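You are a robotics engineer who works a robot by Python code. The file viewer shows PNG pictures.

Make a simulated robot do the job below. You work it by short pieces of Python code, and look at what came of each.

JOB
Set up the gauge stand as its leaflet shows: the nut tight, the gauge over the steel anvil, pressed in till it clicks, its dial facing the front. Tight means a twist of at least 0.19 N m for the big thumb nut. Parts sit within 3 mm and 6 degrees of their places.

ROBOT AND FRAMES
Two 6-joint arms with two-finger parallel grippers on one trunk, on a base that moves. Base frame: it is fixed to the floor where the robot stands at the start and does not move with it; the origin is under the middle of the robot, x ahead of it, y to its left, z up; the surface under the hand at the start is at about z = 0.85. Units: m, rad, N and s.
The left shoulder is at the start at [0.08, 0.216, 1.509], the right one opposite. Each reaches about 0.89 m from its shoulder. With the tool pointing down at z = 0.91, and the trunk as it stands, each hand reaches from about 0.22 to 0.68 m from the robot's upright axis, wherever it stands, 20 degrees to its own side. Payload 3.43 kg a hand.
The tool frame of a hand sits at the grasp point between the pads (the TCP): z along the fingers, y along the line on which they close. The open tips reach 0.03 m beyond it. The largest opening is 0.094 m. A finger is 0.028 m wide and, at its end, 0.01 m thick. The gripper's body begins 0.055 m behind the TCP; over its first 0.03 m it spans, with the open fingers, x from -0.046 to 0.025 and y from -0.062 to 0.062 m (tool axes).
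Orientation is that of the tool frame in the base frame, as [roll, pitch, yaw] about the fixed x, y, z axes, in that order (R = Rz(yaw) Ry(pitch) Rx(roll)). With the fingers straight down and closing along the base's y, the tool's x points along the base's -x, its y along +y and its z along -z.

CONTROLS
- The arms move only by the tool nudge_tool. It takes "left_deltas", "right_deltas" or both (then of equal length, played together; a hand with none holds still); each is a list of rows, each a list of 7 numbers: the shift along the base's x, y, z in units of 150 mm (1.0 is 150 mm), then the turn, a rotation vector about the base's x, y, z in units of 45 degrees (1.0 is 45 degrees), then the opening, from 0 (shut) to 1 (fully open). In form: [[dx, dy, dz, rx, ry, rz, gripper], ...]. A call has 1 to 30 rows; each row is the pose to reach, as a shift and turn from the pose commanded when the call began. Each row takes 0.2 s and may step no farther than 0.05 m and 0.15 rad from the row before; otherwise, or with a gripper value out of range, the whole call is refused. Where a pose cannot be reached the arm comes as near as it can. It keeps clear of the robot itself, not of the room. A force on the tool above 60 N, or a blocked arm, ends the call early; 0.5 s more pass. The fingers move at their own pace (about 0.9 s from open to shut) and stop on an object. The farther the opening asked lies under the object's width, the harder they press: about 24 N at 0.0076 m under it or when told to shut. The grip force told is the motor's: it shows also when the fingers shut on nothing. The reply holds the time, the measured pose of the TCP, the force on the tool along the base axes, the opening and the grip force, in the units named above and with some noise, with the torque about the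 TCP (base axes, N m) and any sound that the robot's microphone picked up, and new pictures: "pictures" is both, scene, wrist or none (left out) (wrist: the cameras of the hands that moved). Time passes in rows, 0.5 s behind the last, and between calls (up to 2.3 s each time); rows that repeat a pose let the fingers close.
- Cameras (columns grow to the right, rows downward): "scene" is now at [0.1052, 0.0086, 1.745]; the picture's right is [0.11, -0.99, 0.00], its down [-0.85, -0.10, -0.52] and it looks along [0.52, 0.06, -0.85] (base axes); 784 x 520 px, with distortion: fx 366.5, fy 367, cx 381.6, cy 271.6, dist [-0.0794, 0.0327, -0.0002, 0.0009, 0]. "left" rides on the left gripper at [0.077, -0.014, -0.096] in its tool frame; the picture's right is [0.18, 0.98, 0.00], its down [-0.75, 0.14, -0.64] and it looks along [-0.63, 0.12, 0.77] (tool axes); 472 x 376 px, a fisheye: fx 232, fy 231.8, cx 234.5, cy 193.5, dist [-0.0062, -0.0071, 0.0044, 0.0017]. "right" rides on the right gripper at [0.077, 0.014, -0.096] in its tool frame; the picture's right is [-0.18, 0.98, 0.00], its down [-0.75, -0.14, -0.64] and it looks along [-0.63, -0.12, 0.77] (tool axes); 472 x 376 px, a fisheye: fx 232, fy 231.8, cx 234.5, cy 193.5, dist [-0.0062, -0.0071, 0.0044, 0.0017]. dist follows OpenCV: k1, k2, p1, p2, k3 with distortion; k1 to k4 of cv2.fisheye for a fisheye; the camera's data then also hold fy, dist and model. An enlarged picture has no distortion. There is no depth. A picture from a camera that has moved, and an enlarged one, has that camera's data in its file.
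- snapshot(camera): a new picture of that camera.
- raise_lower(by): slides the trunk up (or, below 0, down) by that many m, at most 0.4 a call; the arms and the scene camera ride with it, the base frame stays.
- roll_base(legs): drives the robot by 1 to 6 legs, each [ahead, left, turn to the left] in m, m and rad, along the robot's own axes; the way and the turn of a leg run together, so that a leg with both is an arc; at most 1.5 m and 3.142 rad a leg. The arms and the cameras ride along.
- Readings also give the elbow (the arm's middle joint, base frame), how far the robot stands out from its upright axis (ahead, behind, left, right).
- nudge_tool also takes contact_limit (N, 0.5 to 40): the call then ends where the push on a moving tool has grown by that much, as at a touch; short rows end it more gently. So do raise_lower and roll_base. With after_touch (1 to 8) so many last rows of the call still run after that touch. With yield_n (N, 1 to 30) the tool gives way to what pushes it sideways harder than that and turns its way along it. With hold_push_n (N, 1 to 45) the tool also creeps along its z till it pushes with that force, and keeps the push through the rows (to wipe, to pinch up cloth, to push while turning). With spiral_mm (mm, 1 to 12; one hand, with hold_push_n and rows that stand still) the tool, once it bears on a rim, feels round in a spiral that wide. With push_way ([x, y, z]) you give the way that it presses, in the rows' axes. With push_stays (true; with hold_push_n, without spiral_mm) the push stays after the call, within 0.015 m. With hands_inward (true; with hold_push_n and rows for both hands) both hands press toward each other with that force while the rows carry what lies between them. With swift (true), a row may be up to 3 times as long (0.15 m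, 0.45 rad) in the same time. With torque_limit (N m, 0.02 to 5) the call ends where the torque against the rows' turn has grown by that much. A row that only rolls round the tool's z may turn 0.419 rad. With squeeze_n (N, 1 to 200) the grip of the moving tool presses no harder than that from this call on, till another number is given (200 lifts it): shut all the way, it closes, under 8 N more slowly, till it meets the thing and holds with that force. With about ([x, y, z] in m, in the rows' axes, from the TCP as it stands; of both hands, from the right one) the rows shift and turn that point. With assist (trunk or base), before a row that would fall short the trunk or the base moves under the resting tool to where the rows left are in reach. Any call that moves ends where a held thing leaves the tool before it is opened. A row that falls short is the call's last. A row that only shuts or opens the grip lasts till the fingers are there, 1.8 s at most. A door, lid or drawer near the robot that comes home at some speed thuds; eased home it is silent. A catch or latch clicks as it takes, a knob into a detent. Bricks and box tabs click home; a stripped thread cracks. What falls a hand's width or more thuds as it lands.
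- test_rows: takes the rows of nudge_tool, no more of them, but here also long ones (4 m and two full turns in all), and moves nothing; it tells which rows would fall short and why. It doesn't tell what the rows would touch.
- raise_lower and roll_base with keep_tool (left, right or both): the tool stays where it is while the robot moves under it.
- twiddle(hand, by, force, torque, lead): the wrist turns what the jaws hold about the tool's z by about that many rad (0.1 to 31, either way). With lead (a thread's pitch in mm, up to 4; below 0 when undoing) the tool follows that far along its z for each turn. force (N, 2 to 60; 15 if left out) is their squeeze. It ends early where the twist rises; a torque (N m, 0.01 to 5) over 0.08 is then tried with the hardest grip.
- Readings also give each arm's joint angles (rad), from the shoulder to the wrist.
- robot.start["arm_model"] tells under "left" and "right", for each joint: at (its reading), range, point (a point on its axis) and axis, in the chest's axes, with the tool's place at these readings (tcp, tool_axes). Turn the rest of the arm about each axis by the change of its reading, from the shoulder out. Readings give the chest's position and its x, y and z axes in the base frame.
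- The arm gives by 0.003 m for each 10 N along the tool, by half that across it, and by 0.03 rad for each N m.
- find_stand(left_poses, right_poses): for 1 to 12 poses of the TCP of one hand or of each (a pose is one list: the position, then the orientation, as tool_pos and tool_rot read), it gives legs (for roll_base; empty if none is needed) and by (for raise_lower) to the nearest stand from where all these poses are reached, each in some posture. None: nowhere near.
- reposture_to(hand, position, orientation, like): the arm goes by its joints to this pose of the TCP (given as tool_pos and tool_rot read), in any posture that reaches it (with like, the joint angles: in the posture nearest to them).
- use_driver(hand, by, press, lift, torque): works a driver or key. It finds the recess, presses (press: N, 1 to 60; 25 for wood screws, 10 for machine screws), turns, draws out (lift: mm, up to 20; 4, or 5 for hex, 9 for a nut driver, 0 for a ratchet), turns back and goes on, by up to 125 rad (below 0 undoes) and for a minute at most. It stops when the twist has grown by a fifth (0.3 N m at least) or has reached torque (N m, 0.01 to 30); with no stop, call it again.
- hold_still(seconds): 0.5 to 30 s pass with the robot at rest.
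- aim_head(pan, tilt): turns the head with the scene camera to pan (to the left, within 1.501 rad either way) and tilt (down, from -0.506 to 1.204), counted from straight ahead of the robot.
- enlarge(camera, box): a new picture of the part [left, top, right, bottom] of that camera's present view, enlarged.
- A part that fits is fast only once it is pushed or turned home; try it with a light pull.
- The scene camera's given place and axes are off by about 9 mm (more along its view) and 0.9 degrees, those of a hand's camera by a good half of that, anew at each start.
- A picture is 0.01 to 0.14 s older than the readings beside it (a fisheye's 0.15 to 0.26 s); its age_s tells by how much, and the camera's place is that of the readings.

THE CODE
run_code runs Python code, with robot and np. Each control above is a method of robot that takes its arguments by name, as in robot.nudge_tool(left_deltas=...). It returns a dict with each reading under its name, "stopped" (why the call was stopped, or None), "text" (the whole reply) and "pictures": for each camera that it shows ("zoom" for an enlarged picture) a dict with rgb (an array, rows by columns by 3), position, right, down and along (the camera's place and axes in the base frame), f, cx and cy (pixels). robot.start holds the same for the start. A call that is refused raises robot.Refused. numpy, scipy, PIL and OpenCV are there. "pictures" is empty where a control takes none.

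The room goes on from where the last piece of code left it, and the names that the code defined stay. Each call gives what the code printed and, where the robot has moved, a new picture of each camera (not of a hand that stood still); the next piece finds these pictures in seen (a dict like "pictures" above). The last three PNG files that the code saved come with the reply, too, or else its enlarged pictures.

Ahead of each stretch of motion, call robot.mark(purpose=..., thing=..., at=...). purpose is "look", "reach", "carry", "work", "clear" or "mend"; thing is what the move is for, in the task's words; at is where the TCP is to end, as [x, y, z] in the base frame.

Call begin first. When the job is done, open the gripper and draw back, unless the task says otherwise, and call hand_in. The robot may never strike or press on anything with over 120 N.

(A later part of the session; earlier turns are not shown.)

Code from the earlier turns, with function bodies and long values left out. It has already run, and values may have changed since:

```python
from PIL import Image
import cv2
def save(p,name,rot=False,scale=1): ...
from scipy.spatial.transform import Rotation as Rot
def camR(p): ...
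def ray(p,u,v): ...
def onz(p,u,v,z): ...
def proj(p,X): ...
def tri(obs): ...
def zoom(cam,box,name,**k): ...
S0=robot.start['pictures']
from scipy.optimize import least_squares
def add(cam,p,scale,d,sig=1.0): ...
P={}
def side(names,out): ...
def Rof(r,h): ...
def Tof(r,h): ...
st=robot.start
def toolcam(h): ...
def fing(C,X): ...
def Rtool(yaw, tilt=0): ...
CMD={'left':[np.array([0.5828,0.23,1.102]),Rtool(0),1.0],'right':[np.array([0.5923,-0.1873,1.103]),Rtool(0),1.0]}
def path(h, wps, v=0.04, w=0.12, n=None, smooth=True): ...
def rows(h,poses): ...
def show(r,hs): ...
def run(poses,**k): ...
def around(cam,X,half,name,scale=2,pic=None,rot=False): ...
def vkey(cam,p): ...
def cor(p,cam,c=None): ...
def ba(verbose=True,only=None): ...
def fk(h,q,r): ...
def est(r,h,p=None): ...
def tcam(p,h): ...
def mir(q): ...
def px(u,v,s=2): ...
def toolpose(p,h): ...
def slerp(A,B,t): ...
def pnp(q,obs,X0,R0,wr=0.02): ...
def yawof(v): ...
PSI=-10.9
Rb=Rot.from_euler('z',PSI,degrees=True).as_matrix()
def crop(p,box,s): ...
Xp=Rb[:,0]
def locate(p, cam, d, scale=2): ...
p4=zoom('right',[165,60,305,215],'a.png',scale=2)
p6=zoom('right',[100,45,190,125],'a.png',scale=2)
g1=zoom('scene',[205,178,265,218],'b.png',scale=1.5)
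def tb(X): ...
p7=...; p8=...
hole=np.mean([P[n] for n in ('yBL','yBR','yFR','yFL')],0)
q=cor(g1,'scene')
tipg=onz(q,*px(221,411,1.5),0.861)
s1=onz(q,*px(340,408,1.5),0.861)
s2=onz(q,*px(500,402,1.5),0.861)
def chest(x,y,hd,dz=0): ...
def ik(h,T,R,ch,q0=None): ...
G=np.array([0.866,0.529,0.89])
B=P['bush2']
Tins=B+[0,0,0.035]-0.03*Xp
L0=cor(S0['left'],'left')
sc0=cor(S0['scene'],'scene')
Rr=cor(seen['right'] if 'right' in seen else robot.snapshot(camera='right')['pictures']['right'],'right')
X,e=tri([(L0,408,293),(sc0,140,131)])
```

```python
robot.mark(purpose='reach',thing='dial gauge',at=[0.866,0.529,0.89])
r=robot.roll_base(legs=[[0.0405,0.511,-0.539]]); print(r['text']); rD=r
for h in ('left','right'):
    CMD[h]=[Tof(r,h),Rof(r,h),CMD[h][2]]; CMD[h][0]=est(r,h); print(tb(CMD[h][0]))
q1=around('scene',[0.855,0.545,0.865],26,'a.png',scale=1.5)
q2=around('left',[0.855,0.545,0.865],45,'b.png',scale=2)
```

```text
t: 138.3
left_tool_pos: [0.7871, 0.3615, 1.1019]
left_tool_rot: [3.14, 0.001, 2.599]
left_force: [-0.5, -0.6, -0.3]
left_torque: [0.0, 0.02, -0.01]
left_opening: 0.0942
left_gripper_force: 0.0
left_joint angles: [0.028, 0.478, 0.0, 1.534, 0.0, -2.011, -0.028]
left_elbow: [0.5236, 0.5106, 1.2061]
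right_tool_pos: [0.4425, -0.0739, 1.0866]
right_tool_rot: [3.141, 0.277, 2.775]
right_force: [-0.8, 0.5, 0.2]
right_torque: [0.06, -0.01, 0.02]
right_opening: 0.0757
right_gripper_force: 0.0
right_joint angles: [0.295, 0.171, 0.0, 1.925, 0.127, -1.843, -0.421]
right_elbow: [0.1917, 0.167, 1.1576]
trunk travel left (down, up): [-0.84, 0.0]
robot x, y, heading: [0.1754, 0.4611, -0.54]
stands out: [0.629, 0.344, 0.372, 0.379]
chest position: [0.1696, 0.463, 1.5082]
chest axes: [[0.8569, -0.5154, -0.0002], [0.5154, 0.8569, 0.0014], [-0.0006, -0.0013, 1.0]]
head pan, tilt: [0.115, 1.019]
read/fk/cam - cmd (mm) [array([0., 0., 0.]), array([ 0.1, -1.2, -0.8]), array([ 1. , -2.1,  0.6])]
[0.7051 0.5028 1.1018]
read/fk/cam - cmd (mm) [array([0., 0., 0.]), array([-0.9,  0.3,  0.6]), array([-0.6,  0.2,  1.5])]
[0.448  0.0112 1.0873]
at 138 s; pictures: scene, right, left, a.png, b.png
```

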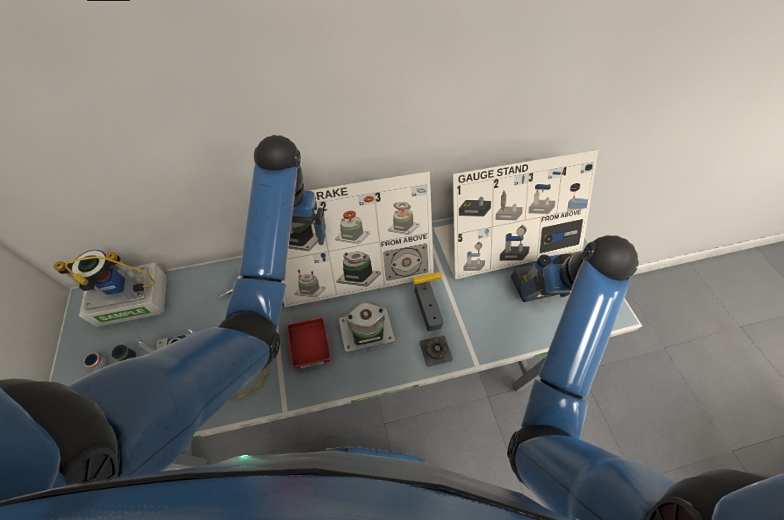

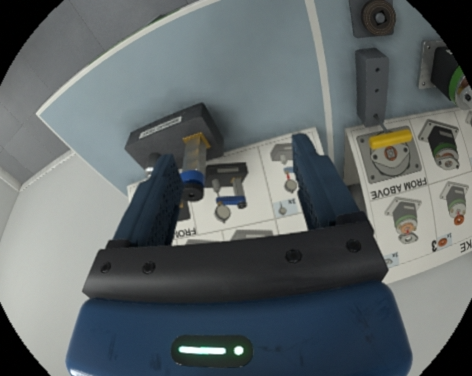

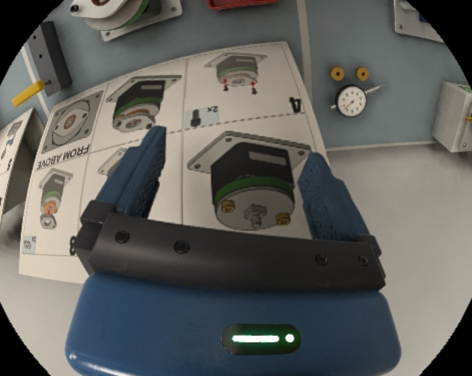

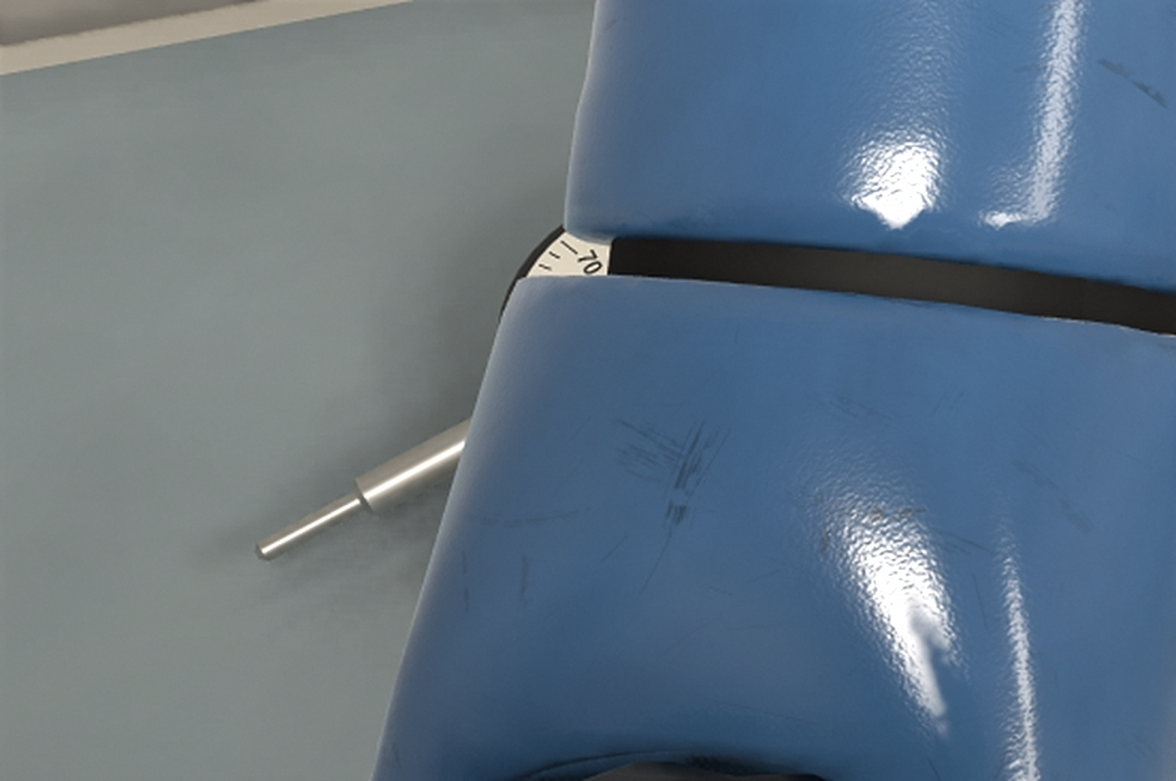

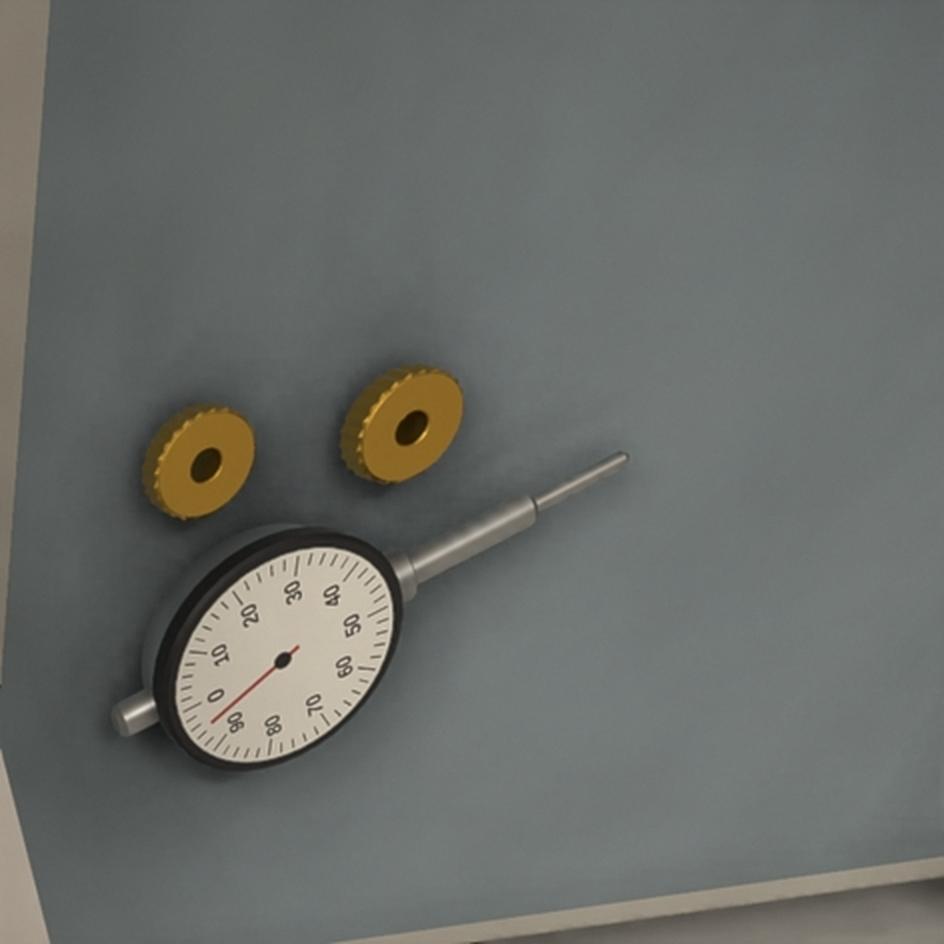

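```python
gq=cor(g1,'scene'); lq=cor(q2,'left')
for n,a,b in (('dial',(686,345),(283,660)),('tip',(221,411),(629,455)),('b1',(449,534),(411,428)),('b2',(690,599),(206,465))): X,e=tri([(gq,*px(*a,1.5)),(lq,*px(*b))]); print(n,X,e)
lw=cor(seen['left'],'left'); print('leaflet BL',tb(onz(lw,287,42,0.855)))
CMD['left'][1]=Rtool(-31.05)
Rq=Rtool(-79.8); Tq=np.array([0.8665,0.530,0.935])
pp=path('left',[(Rb@[0.728,0.685,1.085],Rq,0.76),(Tq+[0,0,0.06],Rq,0.76),(Tq,Rq,0.76)],v=0.035); pp+=[pp[-1]]*2
tr=robot.test_rows(left_deltas=rows('left',pp))['text']; print(len(pp),tr)
if 'every row is in reach' in tr:
    r=run({'left':pp}); est(r,'left')
    q3=around('left',[0.855,0.55,0.865],75,'a.png',scale=2)
    q4=around('scene',[0.855,0.545,0.885],40,'b.png',scale=1.5)
```

```text
dial [0.8608 0.5237 0.8799] [0.0016, 0.0016]
tip [0.8488 0.6053 0.8639] [0.0019, 0.0019]
b1 [0.8235 0.5551 0.869 ] [0.0019, 0.0019]
b2 [0.8145 0.511  0.8701] [0.0016, 0.0016]
leaflet BL [0.6542 0.5835 0.855 ]
16 every row is in reach
t 141.6 stopped: None
left pos [0.8675 0.5296 0.9342] err [ 1.  -0.4 -0.8] rot err deg [-0.28 -0.08  0.12] F [-0.6, -0.2, -0.2] M [-0.02, -0.02, 0.02] open 0.0729 0.0 [0.393, 0.518, 0.0, 0.941, 0.003, -1.456, -1.241]
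left_mean force : [0.15, 0.12, -0.18]
right_mean force : [0.23, 0.33, -0.13]
left joints allow a turn about the tool's z of : [1.745, -4.189]
read/fk/cam - cmd (mm) [array([ 1. , -0.4, -0.8]), array([ 2.1,  0.7, -0.4]), array([ 1. , -2. ,  1.4])]
at 142 s; pictures: scene, left, a.png, b.png
```

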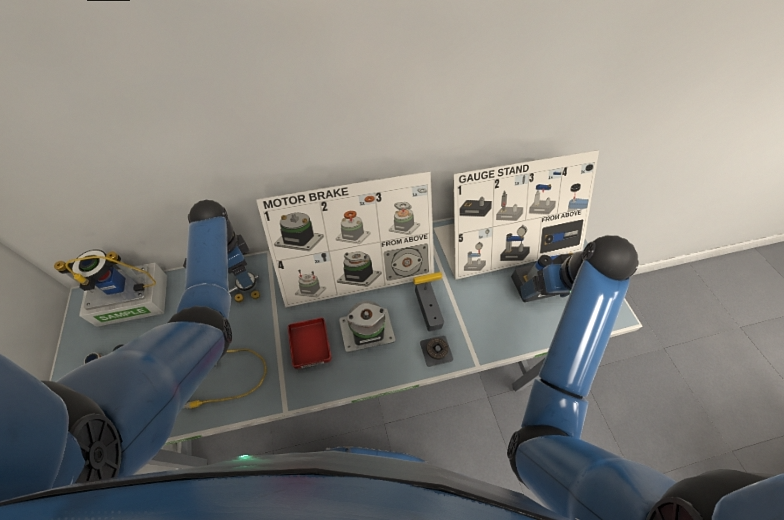

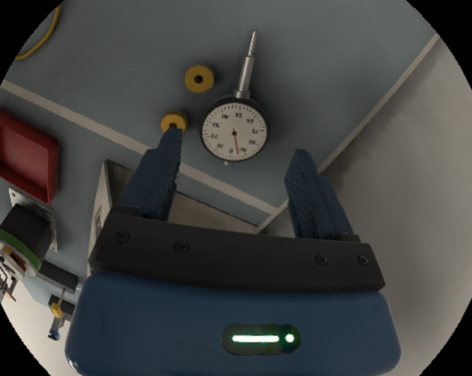

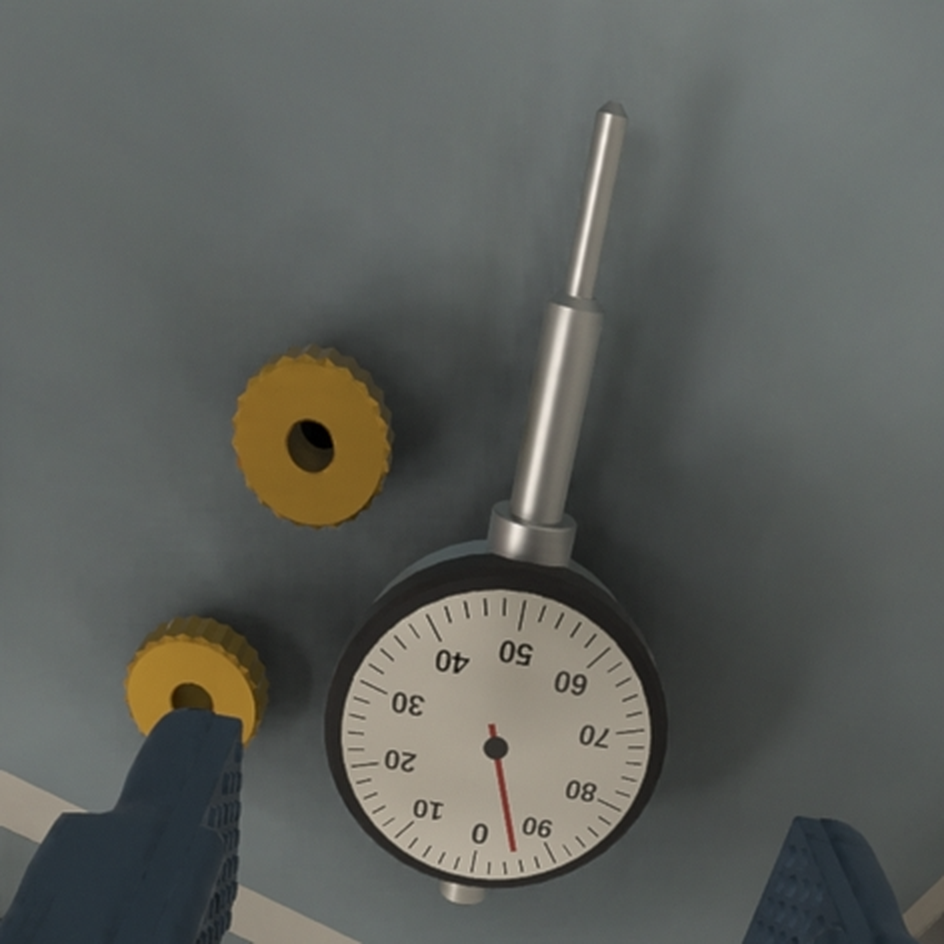

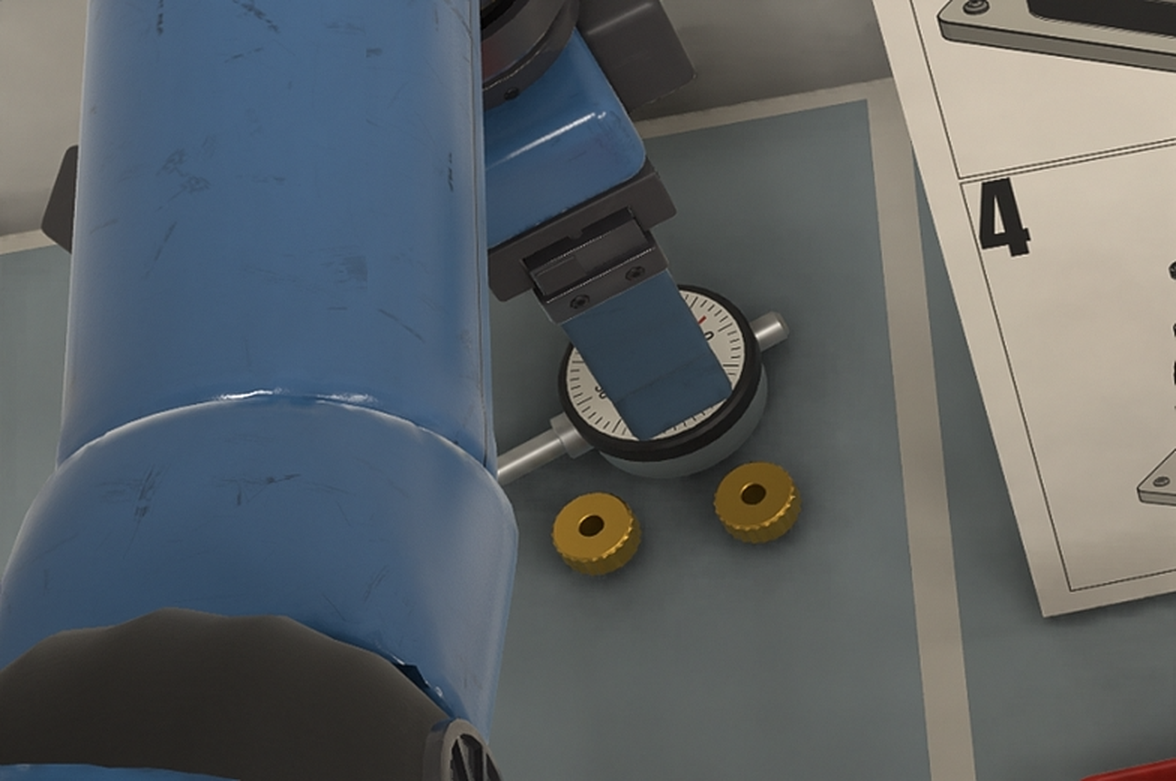

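```python
q5=zoom('left',[90,140,300,240],'a.png',scale=2)
GV=[(g1,'scene',1.5,.005,dict(hub=(686,345),ndl=(801,314),tip=(221,411),b1=(449,534),b2=(690,599),t50=(542,351),t0=(830,340),t20=(714,448),t70=(658,248))),
    (q2,'left',2,.004,dict(hub=(283,660),ndl=(212,722),tip=(629,455),b1=(411,428),b2=(206,465),t50=(388,606),t0=(183,711),t20=(234,592),t70=(329,726))),
    (q3,'left',2,.001,dict(hub=(495,748),ndl=(514,852),tip=(612,101),b1=(310,446),b2=(192,702),t50=(524,601),t0=(473,872),t20=(353,767),t70=(643,730))),
    (q4,'scene',1.5,.0015,dict(ndl=(705,318),b1=(592,525),b2=(754,493))),
    (q1,'scene',1.5,.004,dict(tip=(257,554),t70=(562,243)))]
def localba(GV):
    names=sorted({n for v in GV for n in v[4]}); Q=[cor(v[0],v[1]) for v in GV]
    X0=[tri([(q,*px(*v[4][n],v[2])) for q,v in zip(Q,GV) if n in v[4]])[0] for n in names]; N=3*len(names)
    def mk(i,x):
        q=dict(Q[i]); c=x[N+6*i:N+6*i+6]; q['position']=q['position']+c[:3]; q['right'],q['down'],q['along']=(Rot.from_rotvec(c[3:]).as_matrix()@camR(q)).T; return q
    def res(x):
        X=dict(zip(names,x[:N].reshape(-1,3))); r=[]
        for i,v in enumerate(GV):
            r.append((proj(mk(i,x),[X[n] for n in v[4]])-np.array([px(*v[4][n],v[2]) for n in v[4]])).ravel()/0.6); r.append(x[N+6*i:N+6*i+6]/([v[3]]*3+[.004]*3))
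        return np.concatenate(r)
    s=least_squares(res,np.r_[np.ravel(X0),np.zeros(6*len(GV))],x_scale=.01); print('rms',np.sqrt((s.fun**2).mean())); print(s.x[N:].reshape(-1,6))
    return dict(zip(names,s.x[:N].reshape(-1,3))),[mk(i,s.x) for i in range(len(GV))]
GX,GQ=localba(GV)
for n in GX: print(n,GX[n])
gc=(GX['t50']+GX['t0']+GX['t20']+GX['t70'])/4; gu=(GX['tip']-gc)*[1,1,0]; print(gc,np.linalg.norm(gu),yawof(gu),yawof(GX['t50']-GX['t0'])); gu/=np.linalg.norm(gu); gv=np.cross(gu,[0,0,1])
for n in ('b1','b2'): print(n,(GX[n]-gc)@gu,(GX[n]-gc)@gv,(GX[n]-gc)[2])
def circ(c,rad,z): a=np.linspace(0,2*np.pi,73); return np.c_[c[0]+rad*np.cos(a),c[1]+rad*np.sin(a),np.full(73,z)]
def draw(q,curves,name,s=2):
    im=cv2.resize(q['rgb'],None,fx=s,fy=s,interpolation=cv2.INTER_CUBIC)
    for X,col in curves:
        for a in (proj(q,X)+.5)*s-.5: cv2.circle(im,(int(round(a[0])),int(round(a[1]))),1,col,-1)
    Image.fromarray(im).save(name)
cv=[(circ(gc,.028,gc[2]-.0005),(255,0,0)),(circ(gc,.028,gc[2]-.0065),(0,255,0)),(circ(gc,.0265,gc[2]-.024),(0,255,255)),(circ(GX['b2'],.012,GX['b2'][2]-.001),(255,0,255))]
draw(GQ[0],cv,'b.png',1.5); draw(GQ[2],cv,'c.png')
```

```text
rms 0.49400260759602327
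[[ 0.002  -0.0011 -0.0013 -0.0004  0.0013 -0.0006]
 [ 0.001   0.0011  0.0003 -0.0002 -0.0012  0.0008]
 [-0.0001  0.0002  0.      0.0013 -0.     -0.0005]
 [-0.0002 -0.0002  0.     -0.0013  0.0004 -0.0033]
 [ 0.0001 -0.0017 -0.     -0.0025 -0.0004  0.0005]]
b1 [0.8268 0.5569 0.8643]
b2 [0.8183 0.513  0.864 ]
hub [0.8665 0.5269 0.8719]
ndl [0.8763 0.5101 0.8716]
t0 [0.8712 0.5035 0.8715]
t20 [0.8457 0.5155 0.8711]
t50 [0.862  0.5502 0.872 ]
t70 [0.8873 0.5383 0.8721]
tip [0.8511 0.6061 0.8611]
[0.8665 0.5269 0.8717] 0.08067684319329468 101.02466918416485 101.17415520281844
b1 0.03707146135592269 -0.03331261152559438 -0.007431777070782242
b2 -0.004413178927100507 -0.04996405184760031 -0.0076580054749848525
at 142 s; pictures: a.png, b.png, c.png
```

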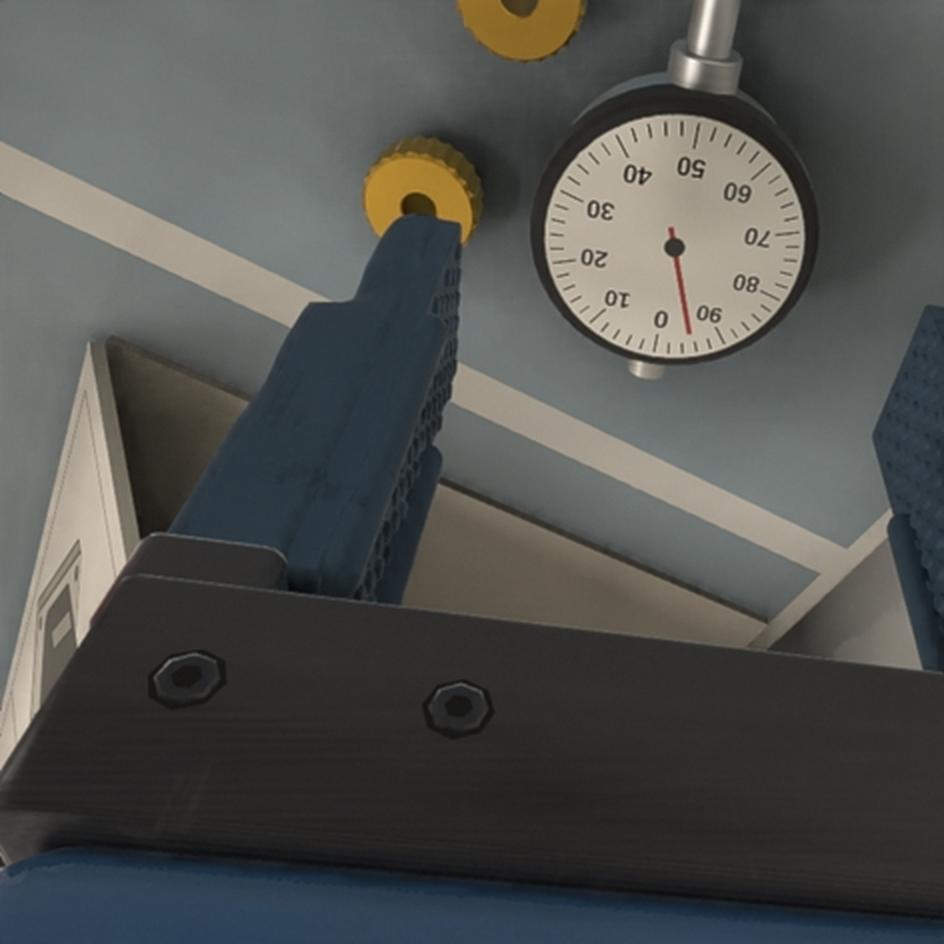

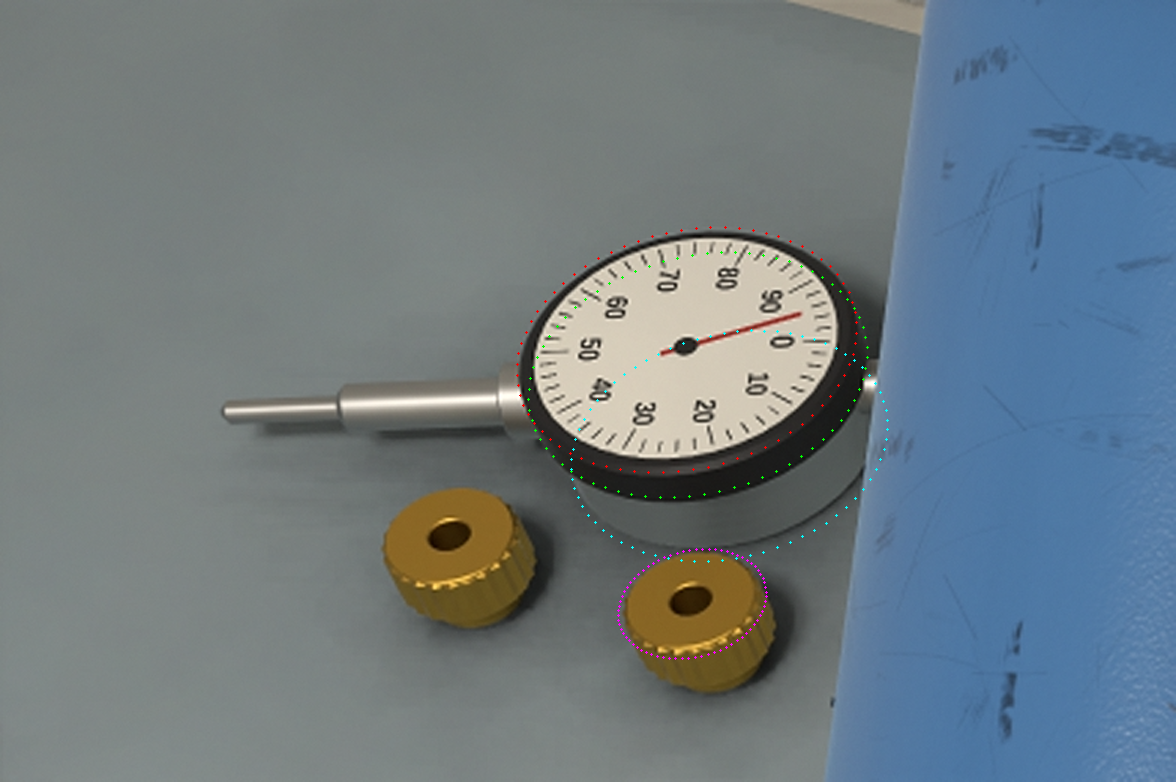

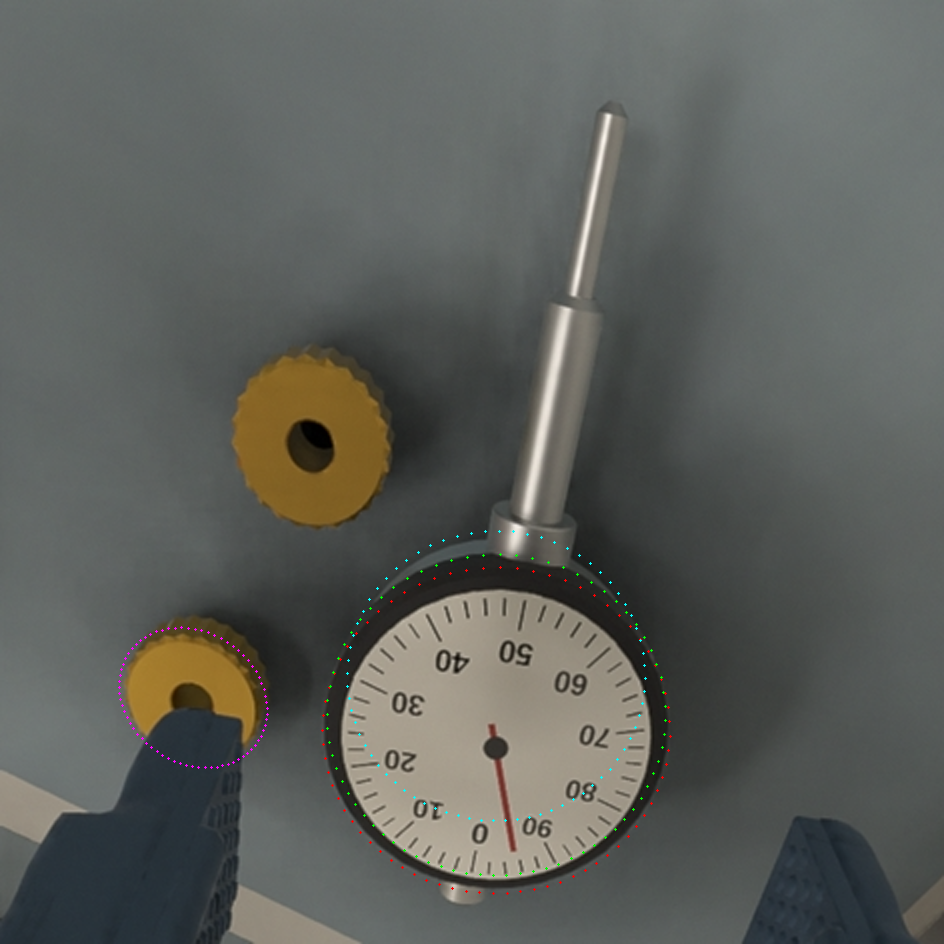

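```python
def toolpose_q(q,p,h):
    t=tcam(p,h); R=camR(q)@camR(t).T; return q['position']-R@t['position'],R
Tv,Rv=toolpose_q(GQ[2],q3,'left'); off=CMD['left'][0]-Tv; print(Tv,off,np.degrees(Rot.from_matrix(Rv@Rq.T).as_rotvec()))
print([onz(tcam(q3,'left'),*px(*a),0.0307) for a in ((243,718),(796,817))])
Rq2=Rtool(101.05-180)
TA=np.r_[(gc+0.006*gv)[:2],0.898]+off
pp=path('left',[(TA,Rq2,0.81)],v=0.013); pp+=[pp[-1],(TA,Rq2,0.645)]
r=run({'left':pp}); est(r,'left')
q6=zoom('left',[110,20,330,240],'a.png',scale=2)
q7=around('scene',[0.845,0.53,0.875],22,'b.png',scale=1.5)
```

```text
[0.8677 0.5284 0.9364] [-0.0012  0.0016 -0.0014] [-0.2173 -0.2006  0.1875]
[array([ 0.013 , -0.0367,  0.0307]), array([0.0126, 0.0368, 0.0307])]
t 143.6 stopped: None
left pos [0.8728 0.5311 0.8948] err [ 1.5729  1.4348 -1.8051] rot err deg [-0.26 -0.14 -0.15] F [-0.8, 0.2, 0.1] M [-0.02, 0.07, -0.02] open 0.0612 0.2 [0.394, 0.6, 0.0, 0.667, 0.003, -1.265, -1.236]
left_mean force : [0.3, 0.25, -0.27]
right_mean force : [0.06, 0.06, -0.01]
left joints allow a turn about the tool's z of : [1.745, -4.189]
read/fk/cam - cmd (mm) [array([ 1.6,  1.4, -1.8]), array([ 1.2,  1. , -1.8]), array([ 1.6, -0.4, -0.6])]
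at 144 s; pictures: scene, left, a.png, b.png
```

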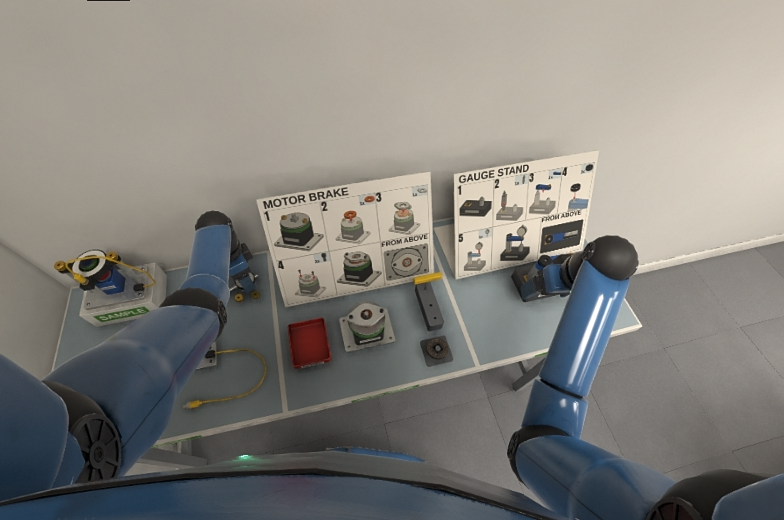

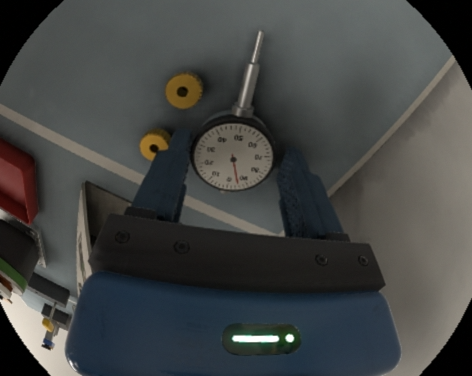

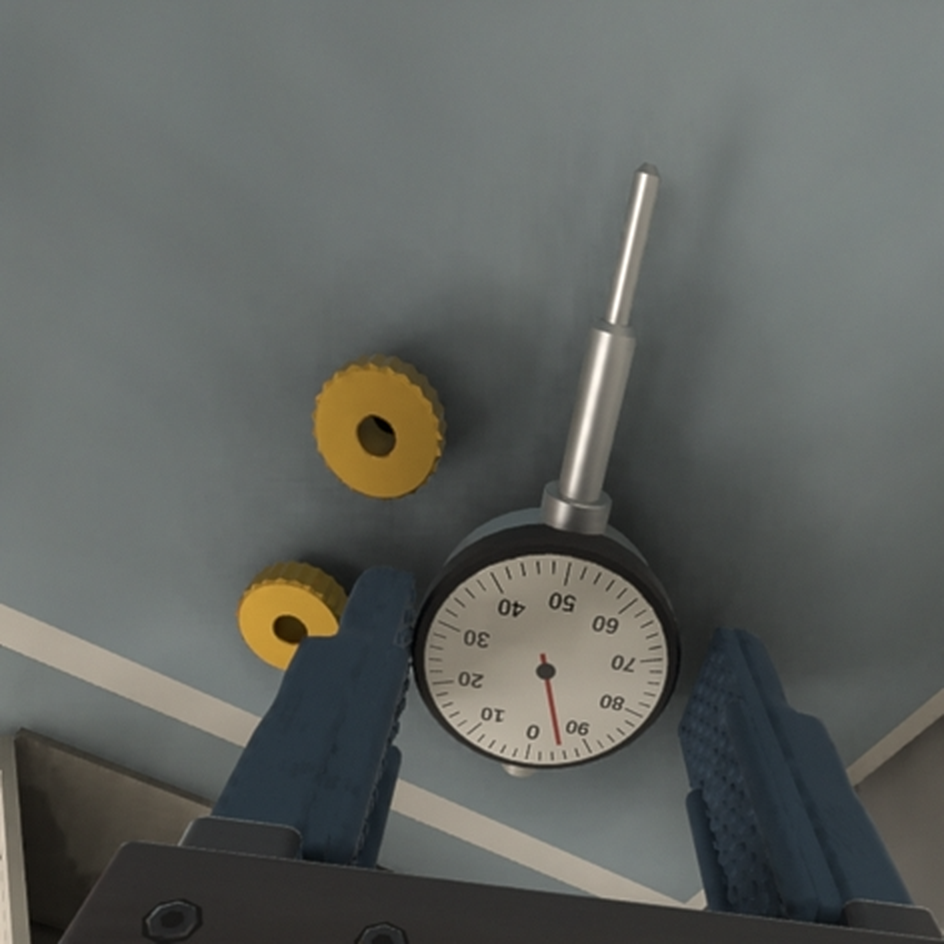

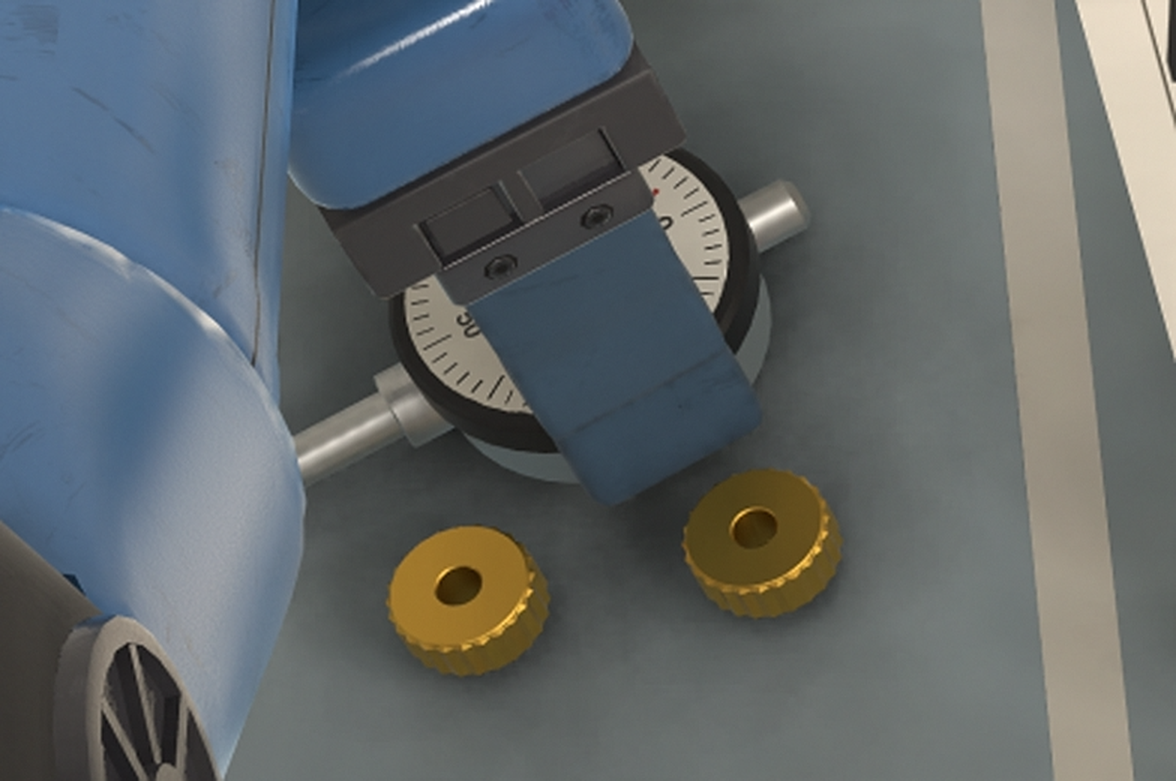

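```python
t=tcam(q6,'left'); print('hub',onz(t,*px(546,671),0.0245),'tip',onz(t,*px(648,163),0.035),'b2',onz(t,*px(291,629),0.032))
T0=CMD['left'][0].copy(); T1=T0+[0,0,-0.009]
r=run({'left':[(T0+[0,0,-.005],Rq2,0.645),(T1,Rq2,0.645),(T1,Rq2,0.645),(T1,Rq2,0.0)]}); Tg_=est(r,'left')
q8=zoom('left',[150,10,330,205],'a.png',scale=2)
q9=around('scene',[0.845,0.53,0.875],22,'b.png',scale=1.5)
```

```text
hub [-0.0003 -0.0025  0.0245] tip [ 0.0797 -0.0025  0.035 ] b2 [-0.0047 -0.0555  0.032 ]
t 145.4 stopped: None
left pos [0.8742 0.5305 0.8857] err [ 2.9729  0.8348 -1.9051] rot err deg [-0.18  0.   -0.15] F [-0.5, -0.8, -0.5] M [0.01, -0.02, -0.01] open 0.0554 23.7 [0.394, 0.63, 0.0, 0.581, 0.003, -1.21, -1.236]
left_mean force : [-0.41, 0.01, 0.31]
right_mean force : [-0.03, -0.04, 0.06]
left joints allow a turn about the tool's z of : [1.745, -4.189]
read/fk/cam - cmd (mm) [array([ 3. ,  0.8, -1.9]), array([ 1.5,  0.9, -1.8]), array([ 0.9, -1.3, -0.2])]
at 145 s; pictures: scene, left, a.png, b.png
```

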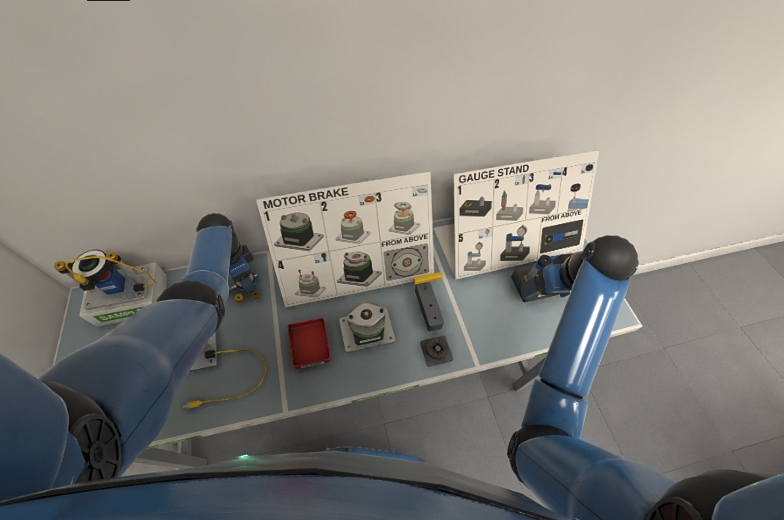

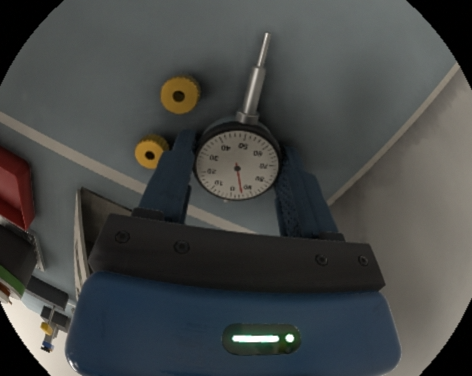

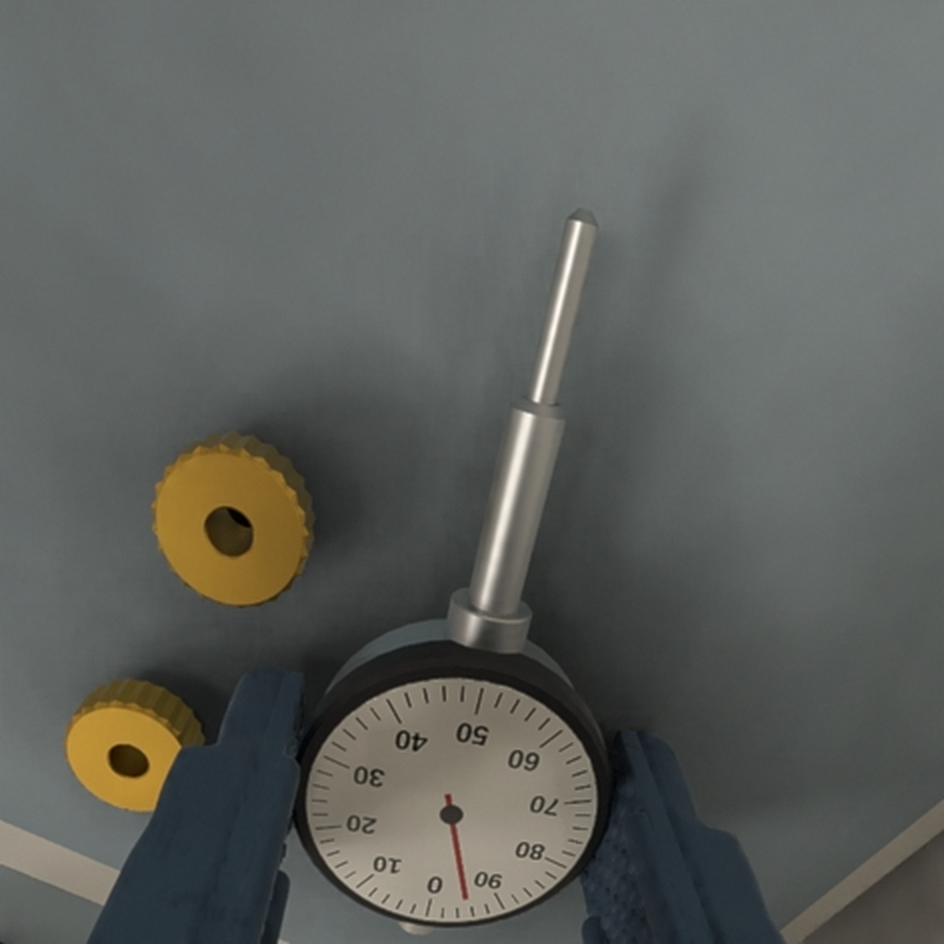

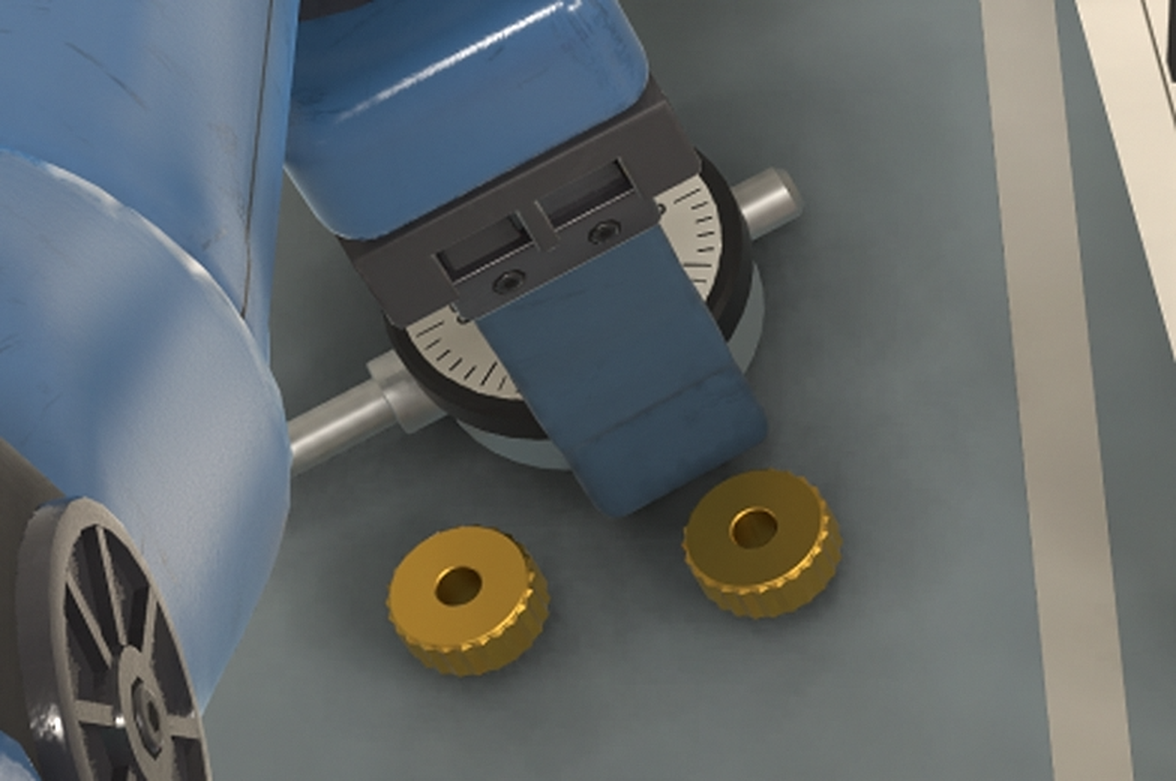

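```python
# gauge model: x along the stem, z from the dial into the case, origin at the dial's centre
rt=0.0238
def tick(k): a=2*np.pi*k/100; return (-rt*np.cos(a),-rt*np.sin(a),0)
GM=dict(t50=tick(50),t0=tick(0),t20=tick(20),t70=tick(70),hub=(0,0,0),tip=(0.0807,0,0.0107))
def gpose(p,d):
    X,rv,f=pnp(tcam(p,'left'),[(GM[n],px(*d[n])) for n in d],np.array([0,0,.015]),np.eye(3),wr=0.05); print(X,rv,f); return X,Rot.from_rotvec(np.radians(rv)).as_matrix()
gX,gR=gpose(q8,dict(t50=(480,689),t0=(428,917),t20=(316,829),t70=(591,801),hub=(451,814),tip=(582,207))); print(gX+gR@GM['tip'])
Rh=Rtool(PSI,90)
T0=CMD['left'][0].copy()
wp=[(T0+[-0.004,0,0.10],Rq2,0),(Rb@[0.665,0.61,1.09],slerp(Rq2,Rh,.3),0),(Rb@[0.625,0.3225,1.13],Rh,0)]
pp=path('left',wp,v=0.038,w=0.11)
qq=r['left_joint angles']
for T,R,g in pp[::2]:
    qq,e=ik('left',T,R,r,qq); print(tb(T),'wrist',tb(T-0.205*R[:,2]),'box',tb(T+R@[-.07,0,-.1]),qq.round(2),round(e,4))
tr=robot.test_rows(left_deltas=rows('left',pp))['text']; print(len(pp),tr)
```

```text
[-0.0013  0.0001  0.0165] [-0.7673  0.603  -0.2071] [ 0.9 -0.4 -0.6 -0.6  0.1 -0.4 -0.2  0.1  0.2  1.4 -0.4 -0.1 -0.3  0.2 -0.1]
[ 0.0795 -0.      0.0263]
[0.7548 0.6848 0.9006] wrist [0.7548 0.6848 1.1056] box [0.781  0.6198 1.0006] [ 0.39  0.58  0.    0.72  0.   -1.3  -1.23] 0.0
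[0.7511 0.6832 0.9645] wrist [0.7499 0.684  1.1695] box [0.777  0.6188 1.0649] [ 0.39  0.49  0.    1.08  0.   -1.57 -1.22] 0.0
[0.7282 0.6642 1.0152] wrist [0.7051 0.6785 1.2184] box [0.7474 0.6086 1.1222] [ 0.38  0.35  0.    1.46  0.07 -1.69 -1.13] 0.0
[0.6953 0.6359 1.0541] wrist [0.6386 0.6671 1.2487] box [0.7023 0.5935 1.1684] [ 0.36  0.18  0.    1.79  0.16 -1.69 -0.97] 0.0
[0.6674 0.6042 1.0869] wrist [0.5776 0.6474 1.266 ] box [0.6601 0.574  1.205 ] [ 0.3   0.04  0.    2.03  0.19 -1.59 -0.8 ] 0.0
[0.658  0.5593 1.097 ] wrist [0.5368 0.6092 1.2547] box [0.6348 0.5401 1.2153] [ 0.17 -0.07  0.    2.11  0.14 -1.36 -0.59] 0.0
[0.6514 0.5124 1.1036] wrist [0.5023 0.5633 1.2348] box [0.6115 0.5022 1.2185] [-0.   -0.15  0.    2.12 -0.02 -1.1  -0.3 ] 0.0
[0.6449 0.4655 1.1101] wrist [0.4725 0.5116 1.211 ] box [0.5883 0.462  1.2182] [-0.21 -0.17  0.    2.07 -0.34 -0.89  0.11] 0.0
[0.6384 0.4186 1.1166] wrist [0.4484 0.4545 1.1848] box [0.5658 0.4191 1.2147] [-0.41 -0.14  0.    1.95 -0.79 -0.81  0.63] 0.0
[0.6319 0.3717 1.1231] wrist [0.4308 0.3924 1.1577] box [0.5447 0.3735 1.2086] [-0.58 -0.05  0.    1.78 -1.21 -0.89  1.12] 0.0
[0.6261 0.3307 1.1289] wrist [0.4213 0.3344 1.1345] box [0.5281 0.3312 1.2016] [-0.69  0.07  0.    1.57 -1.5  -1.03  1.45] 0.0
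22 every row is in reach
at 145 s; pictures: scene
```

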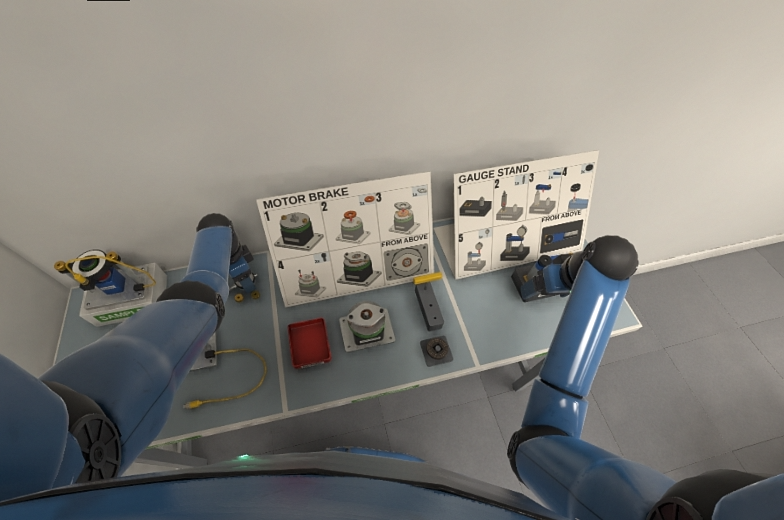

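```python
B=P['bush2'].copy()
robot.mark(purpose='carry',thing='dial gauge',at=(B+[0,0,0.034]-0.0265*Xp).tolist())
r=run({'left':pp}); est(r,'left')
if r['stopped'] is None and r['left_opening']>0.05:
    r=robot.roll_base(legs=[[0.063,-0.494,0.0]]); print(r['stopped'],r['robot x, y, heading'],r['left_opening'],r['left_force'])
    for h in ('left','right'):
        CMD[h]=[Tof(r,h),Rof(r,h),CMD[h][2]]; CMD[h][0]=est(r,h); print(tb(CMD[h][0]))
    print(np.degrees(Rot.from_matrix(CMD['left'][1]@Rh.T).as_rotvec()),tb(B))
    s1=zoom('left',[150,10,330,205],'a.png',scale=2)
    s2=around('scene',B+[0,0.02,0.04],45,'b.png',scale=1.5)
```

```text
t 150.3 stopped: None
left pos [0.6751 0.1981 1.1293] err [ 0.3925 -0.397  -0.7   ] rot err deg [ 0.01 -0.16 -0.04] F [-0.2, 0.5, -0.7] M [0.02, -0.03, 0.0] open 0.0554 23.8 [-0.709, 0.099, 0.0, 1.518, -1.546, -1.061, 1.517]
left joints allow a turn about the tool's z of : [4.538, -1.396]
read/fk/cam - cmd (mm) [array([ 0.4, -0.4, -0.7]), array([ 0.9, -0.4, -0.8]), array([ 0. , -0.7,  1.6])]
None [-0.0288, 0.0221, -0.549] 0.0554 [-0.2, 0.0, -1.8]
read/fk/cam - cmd (mm) [array([0., 0., 0.]), array([ 0.7, -0.4, -1.3]), array([-0.4, -1.8,  0.7])]
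[ 0.5139 -0.1596  1.1302]
read/fk/cam - cmd (mm) [array([0., 0., 0.]), array([ 0.2,  0.3, -0.2]), array([-0. ,  1.2, -0.3])]
[ 0.3345 -0.4663  1.086 ]
[ 0.2571 -0.2102 -0.5019] [ 0.567  -0.1636  0.9817]
at 153 s; pictures: scene, right, left, a.png, b.png
```

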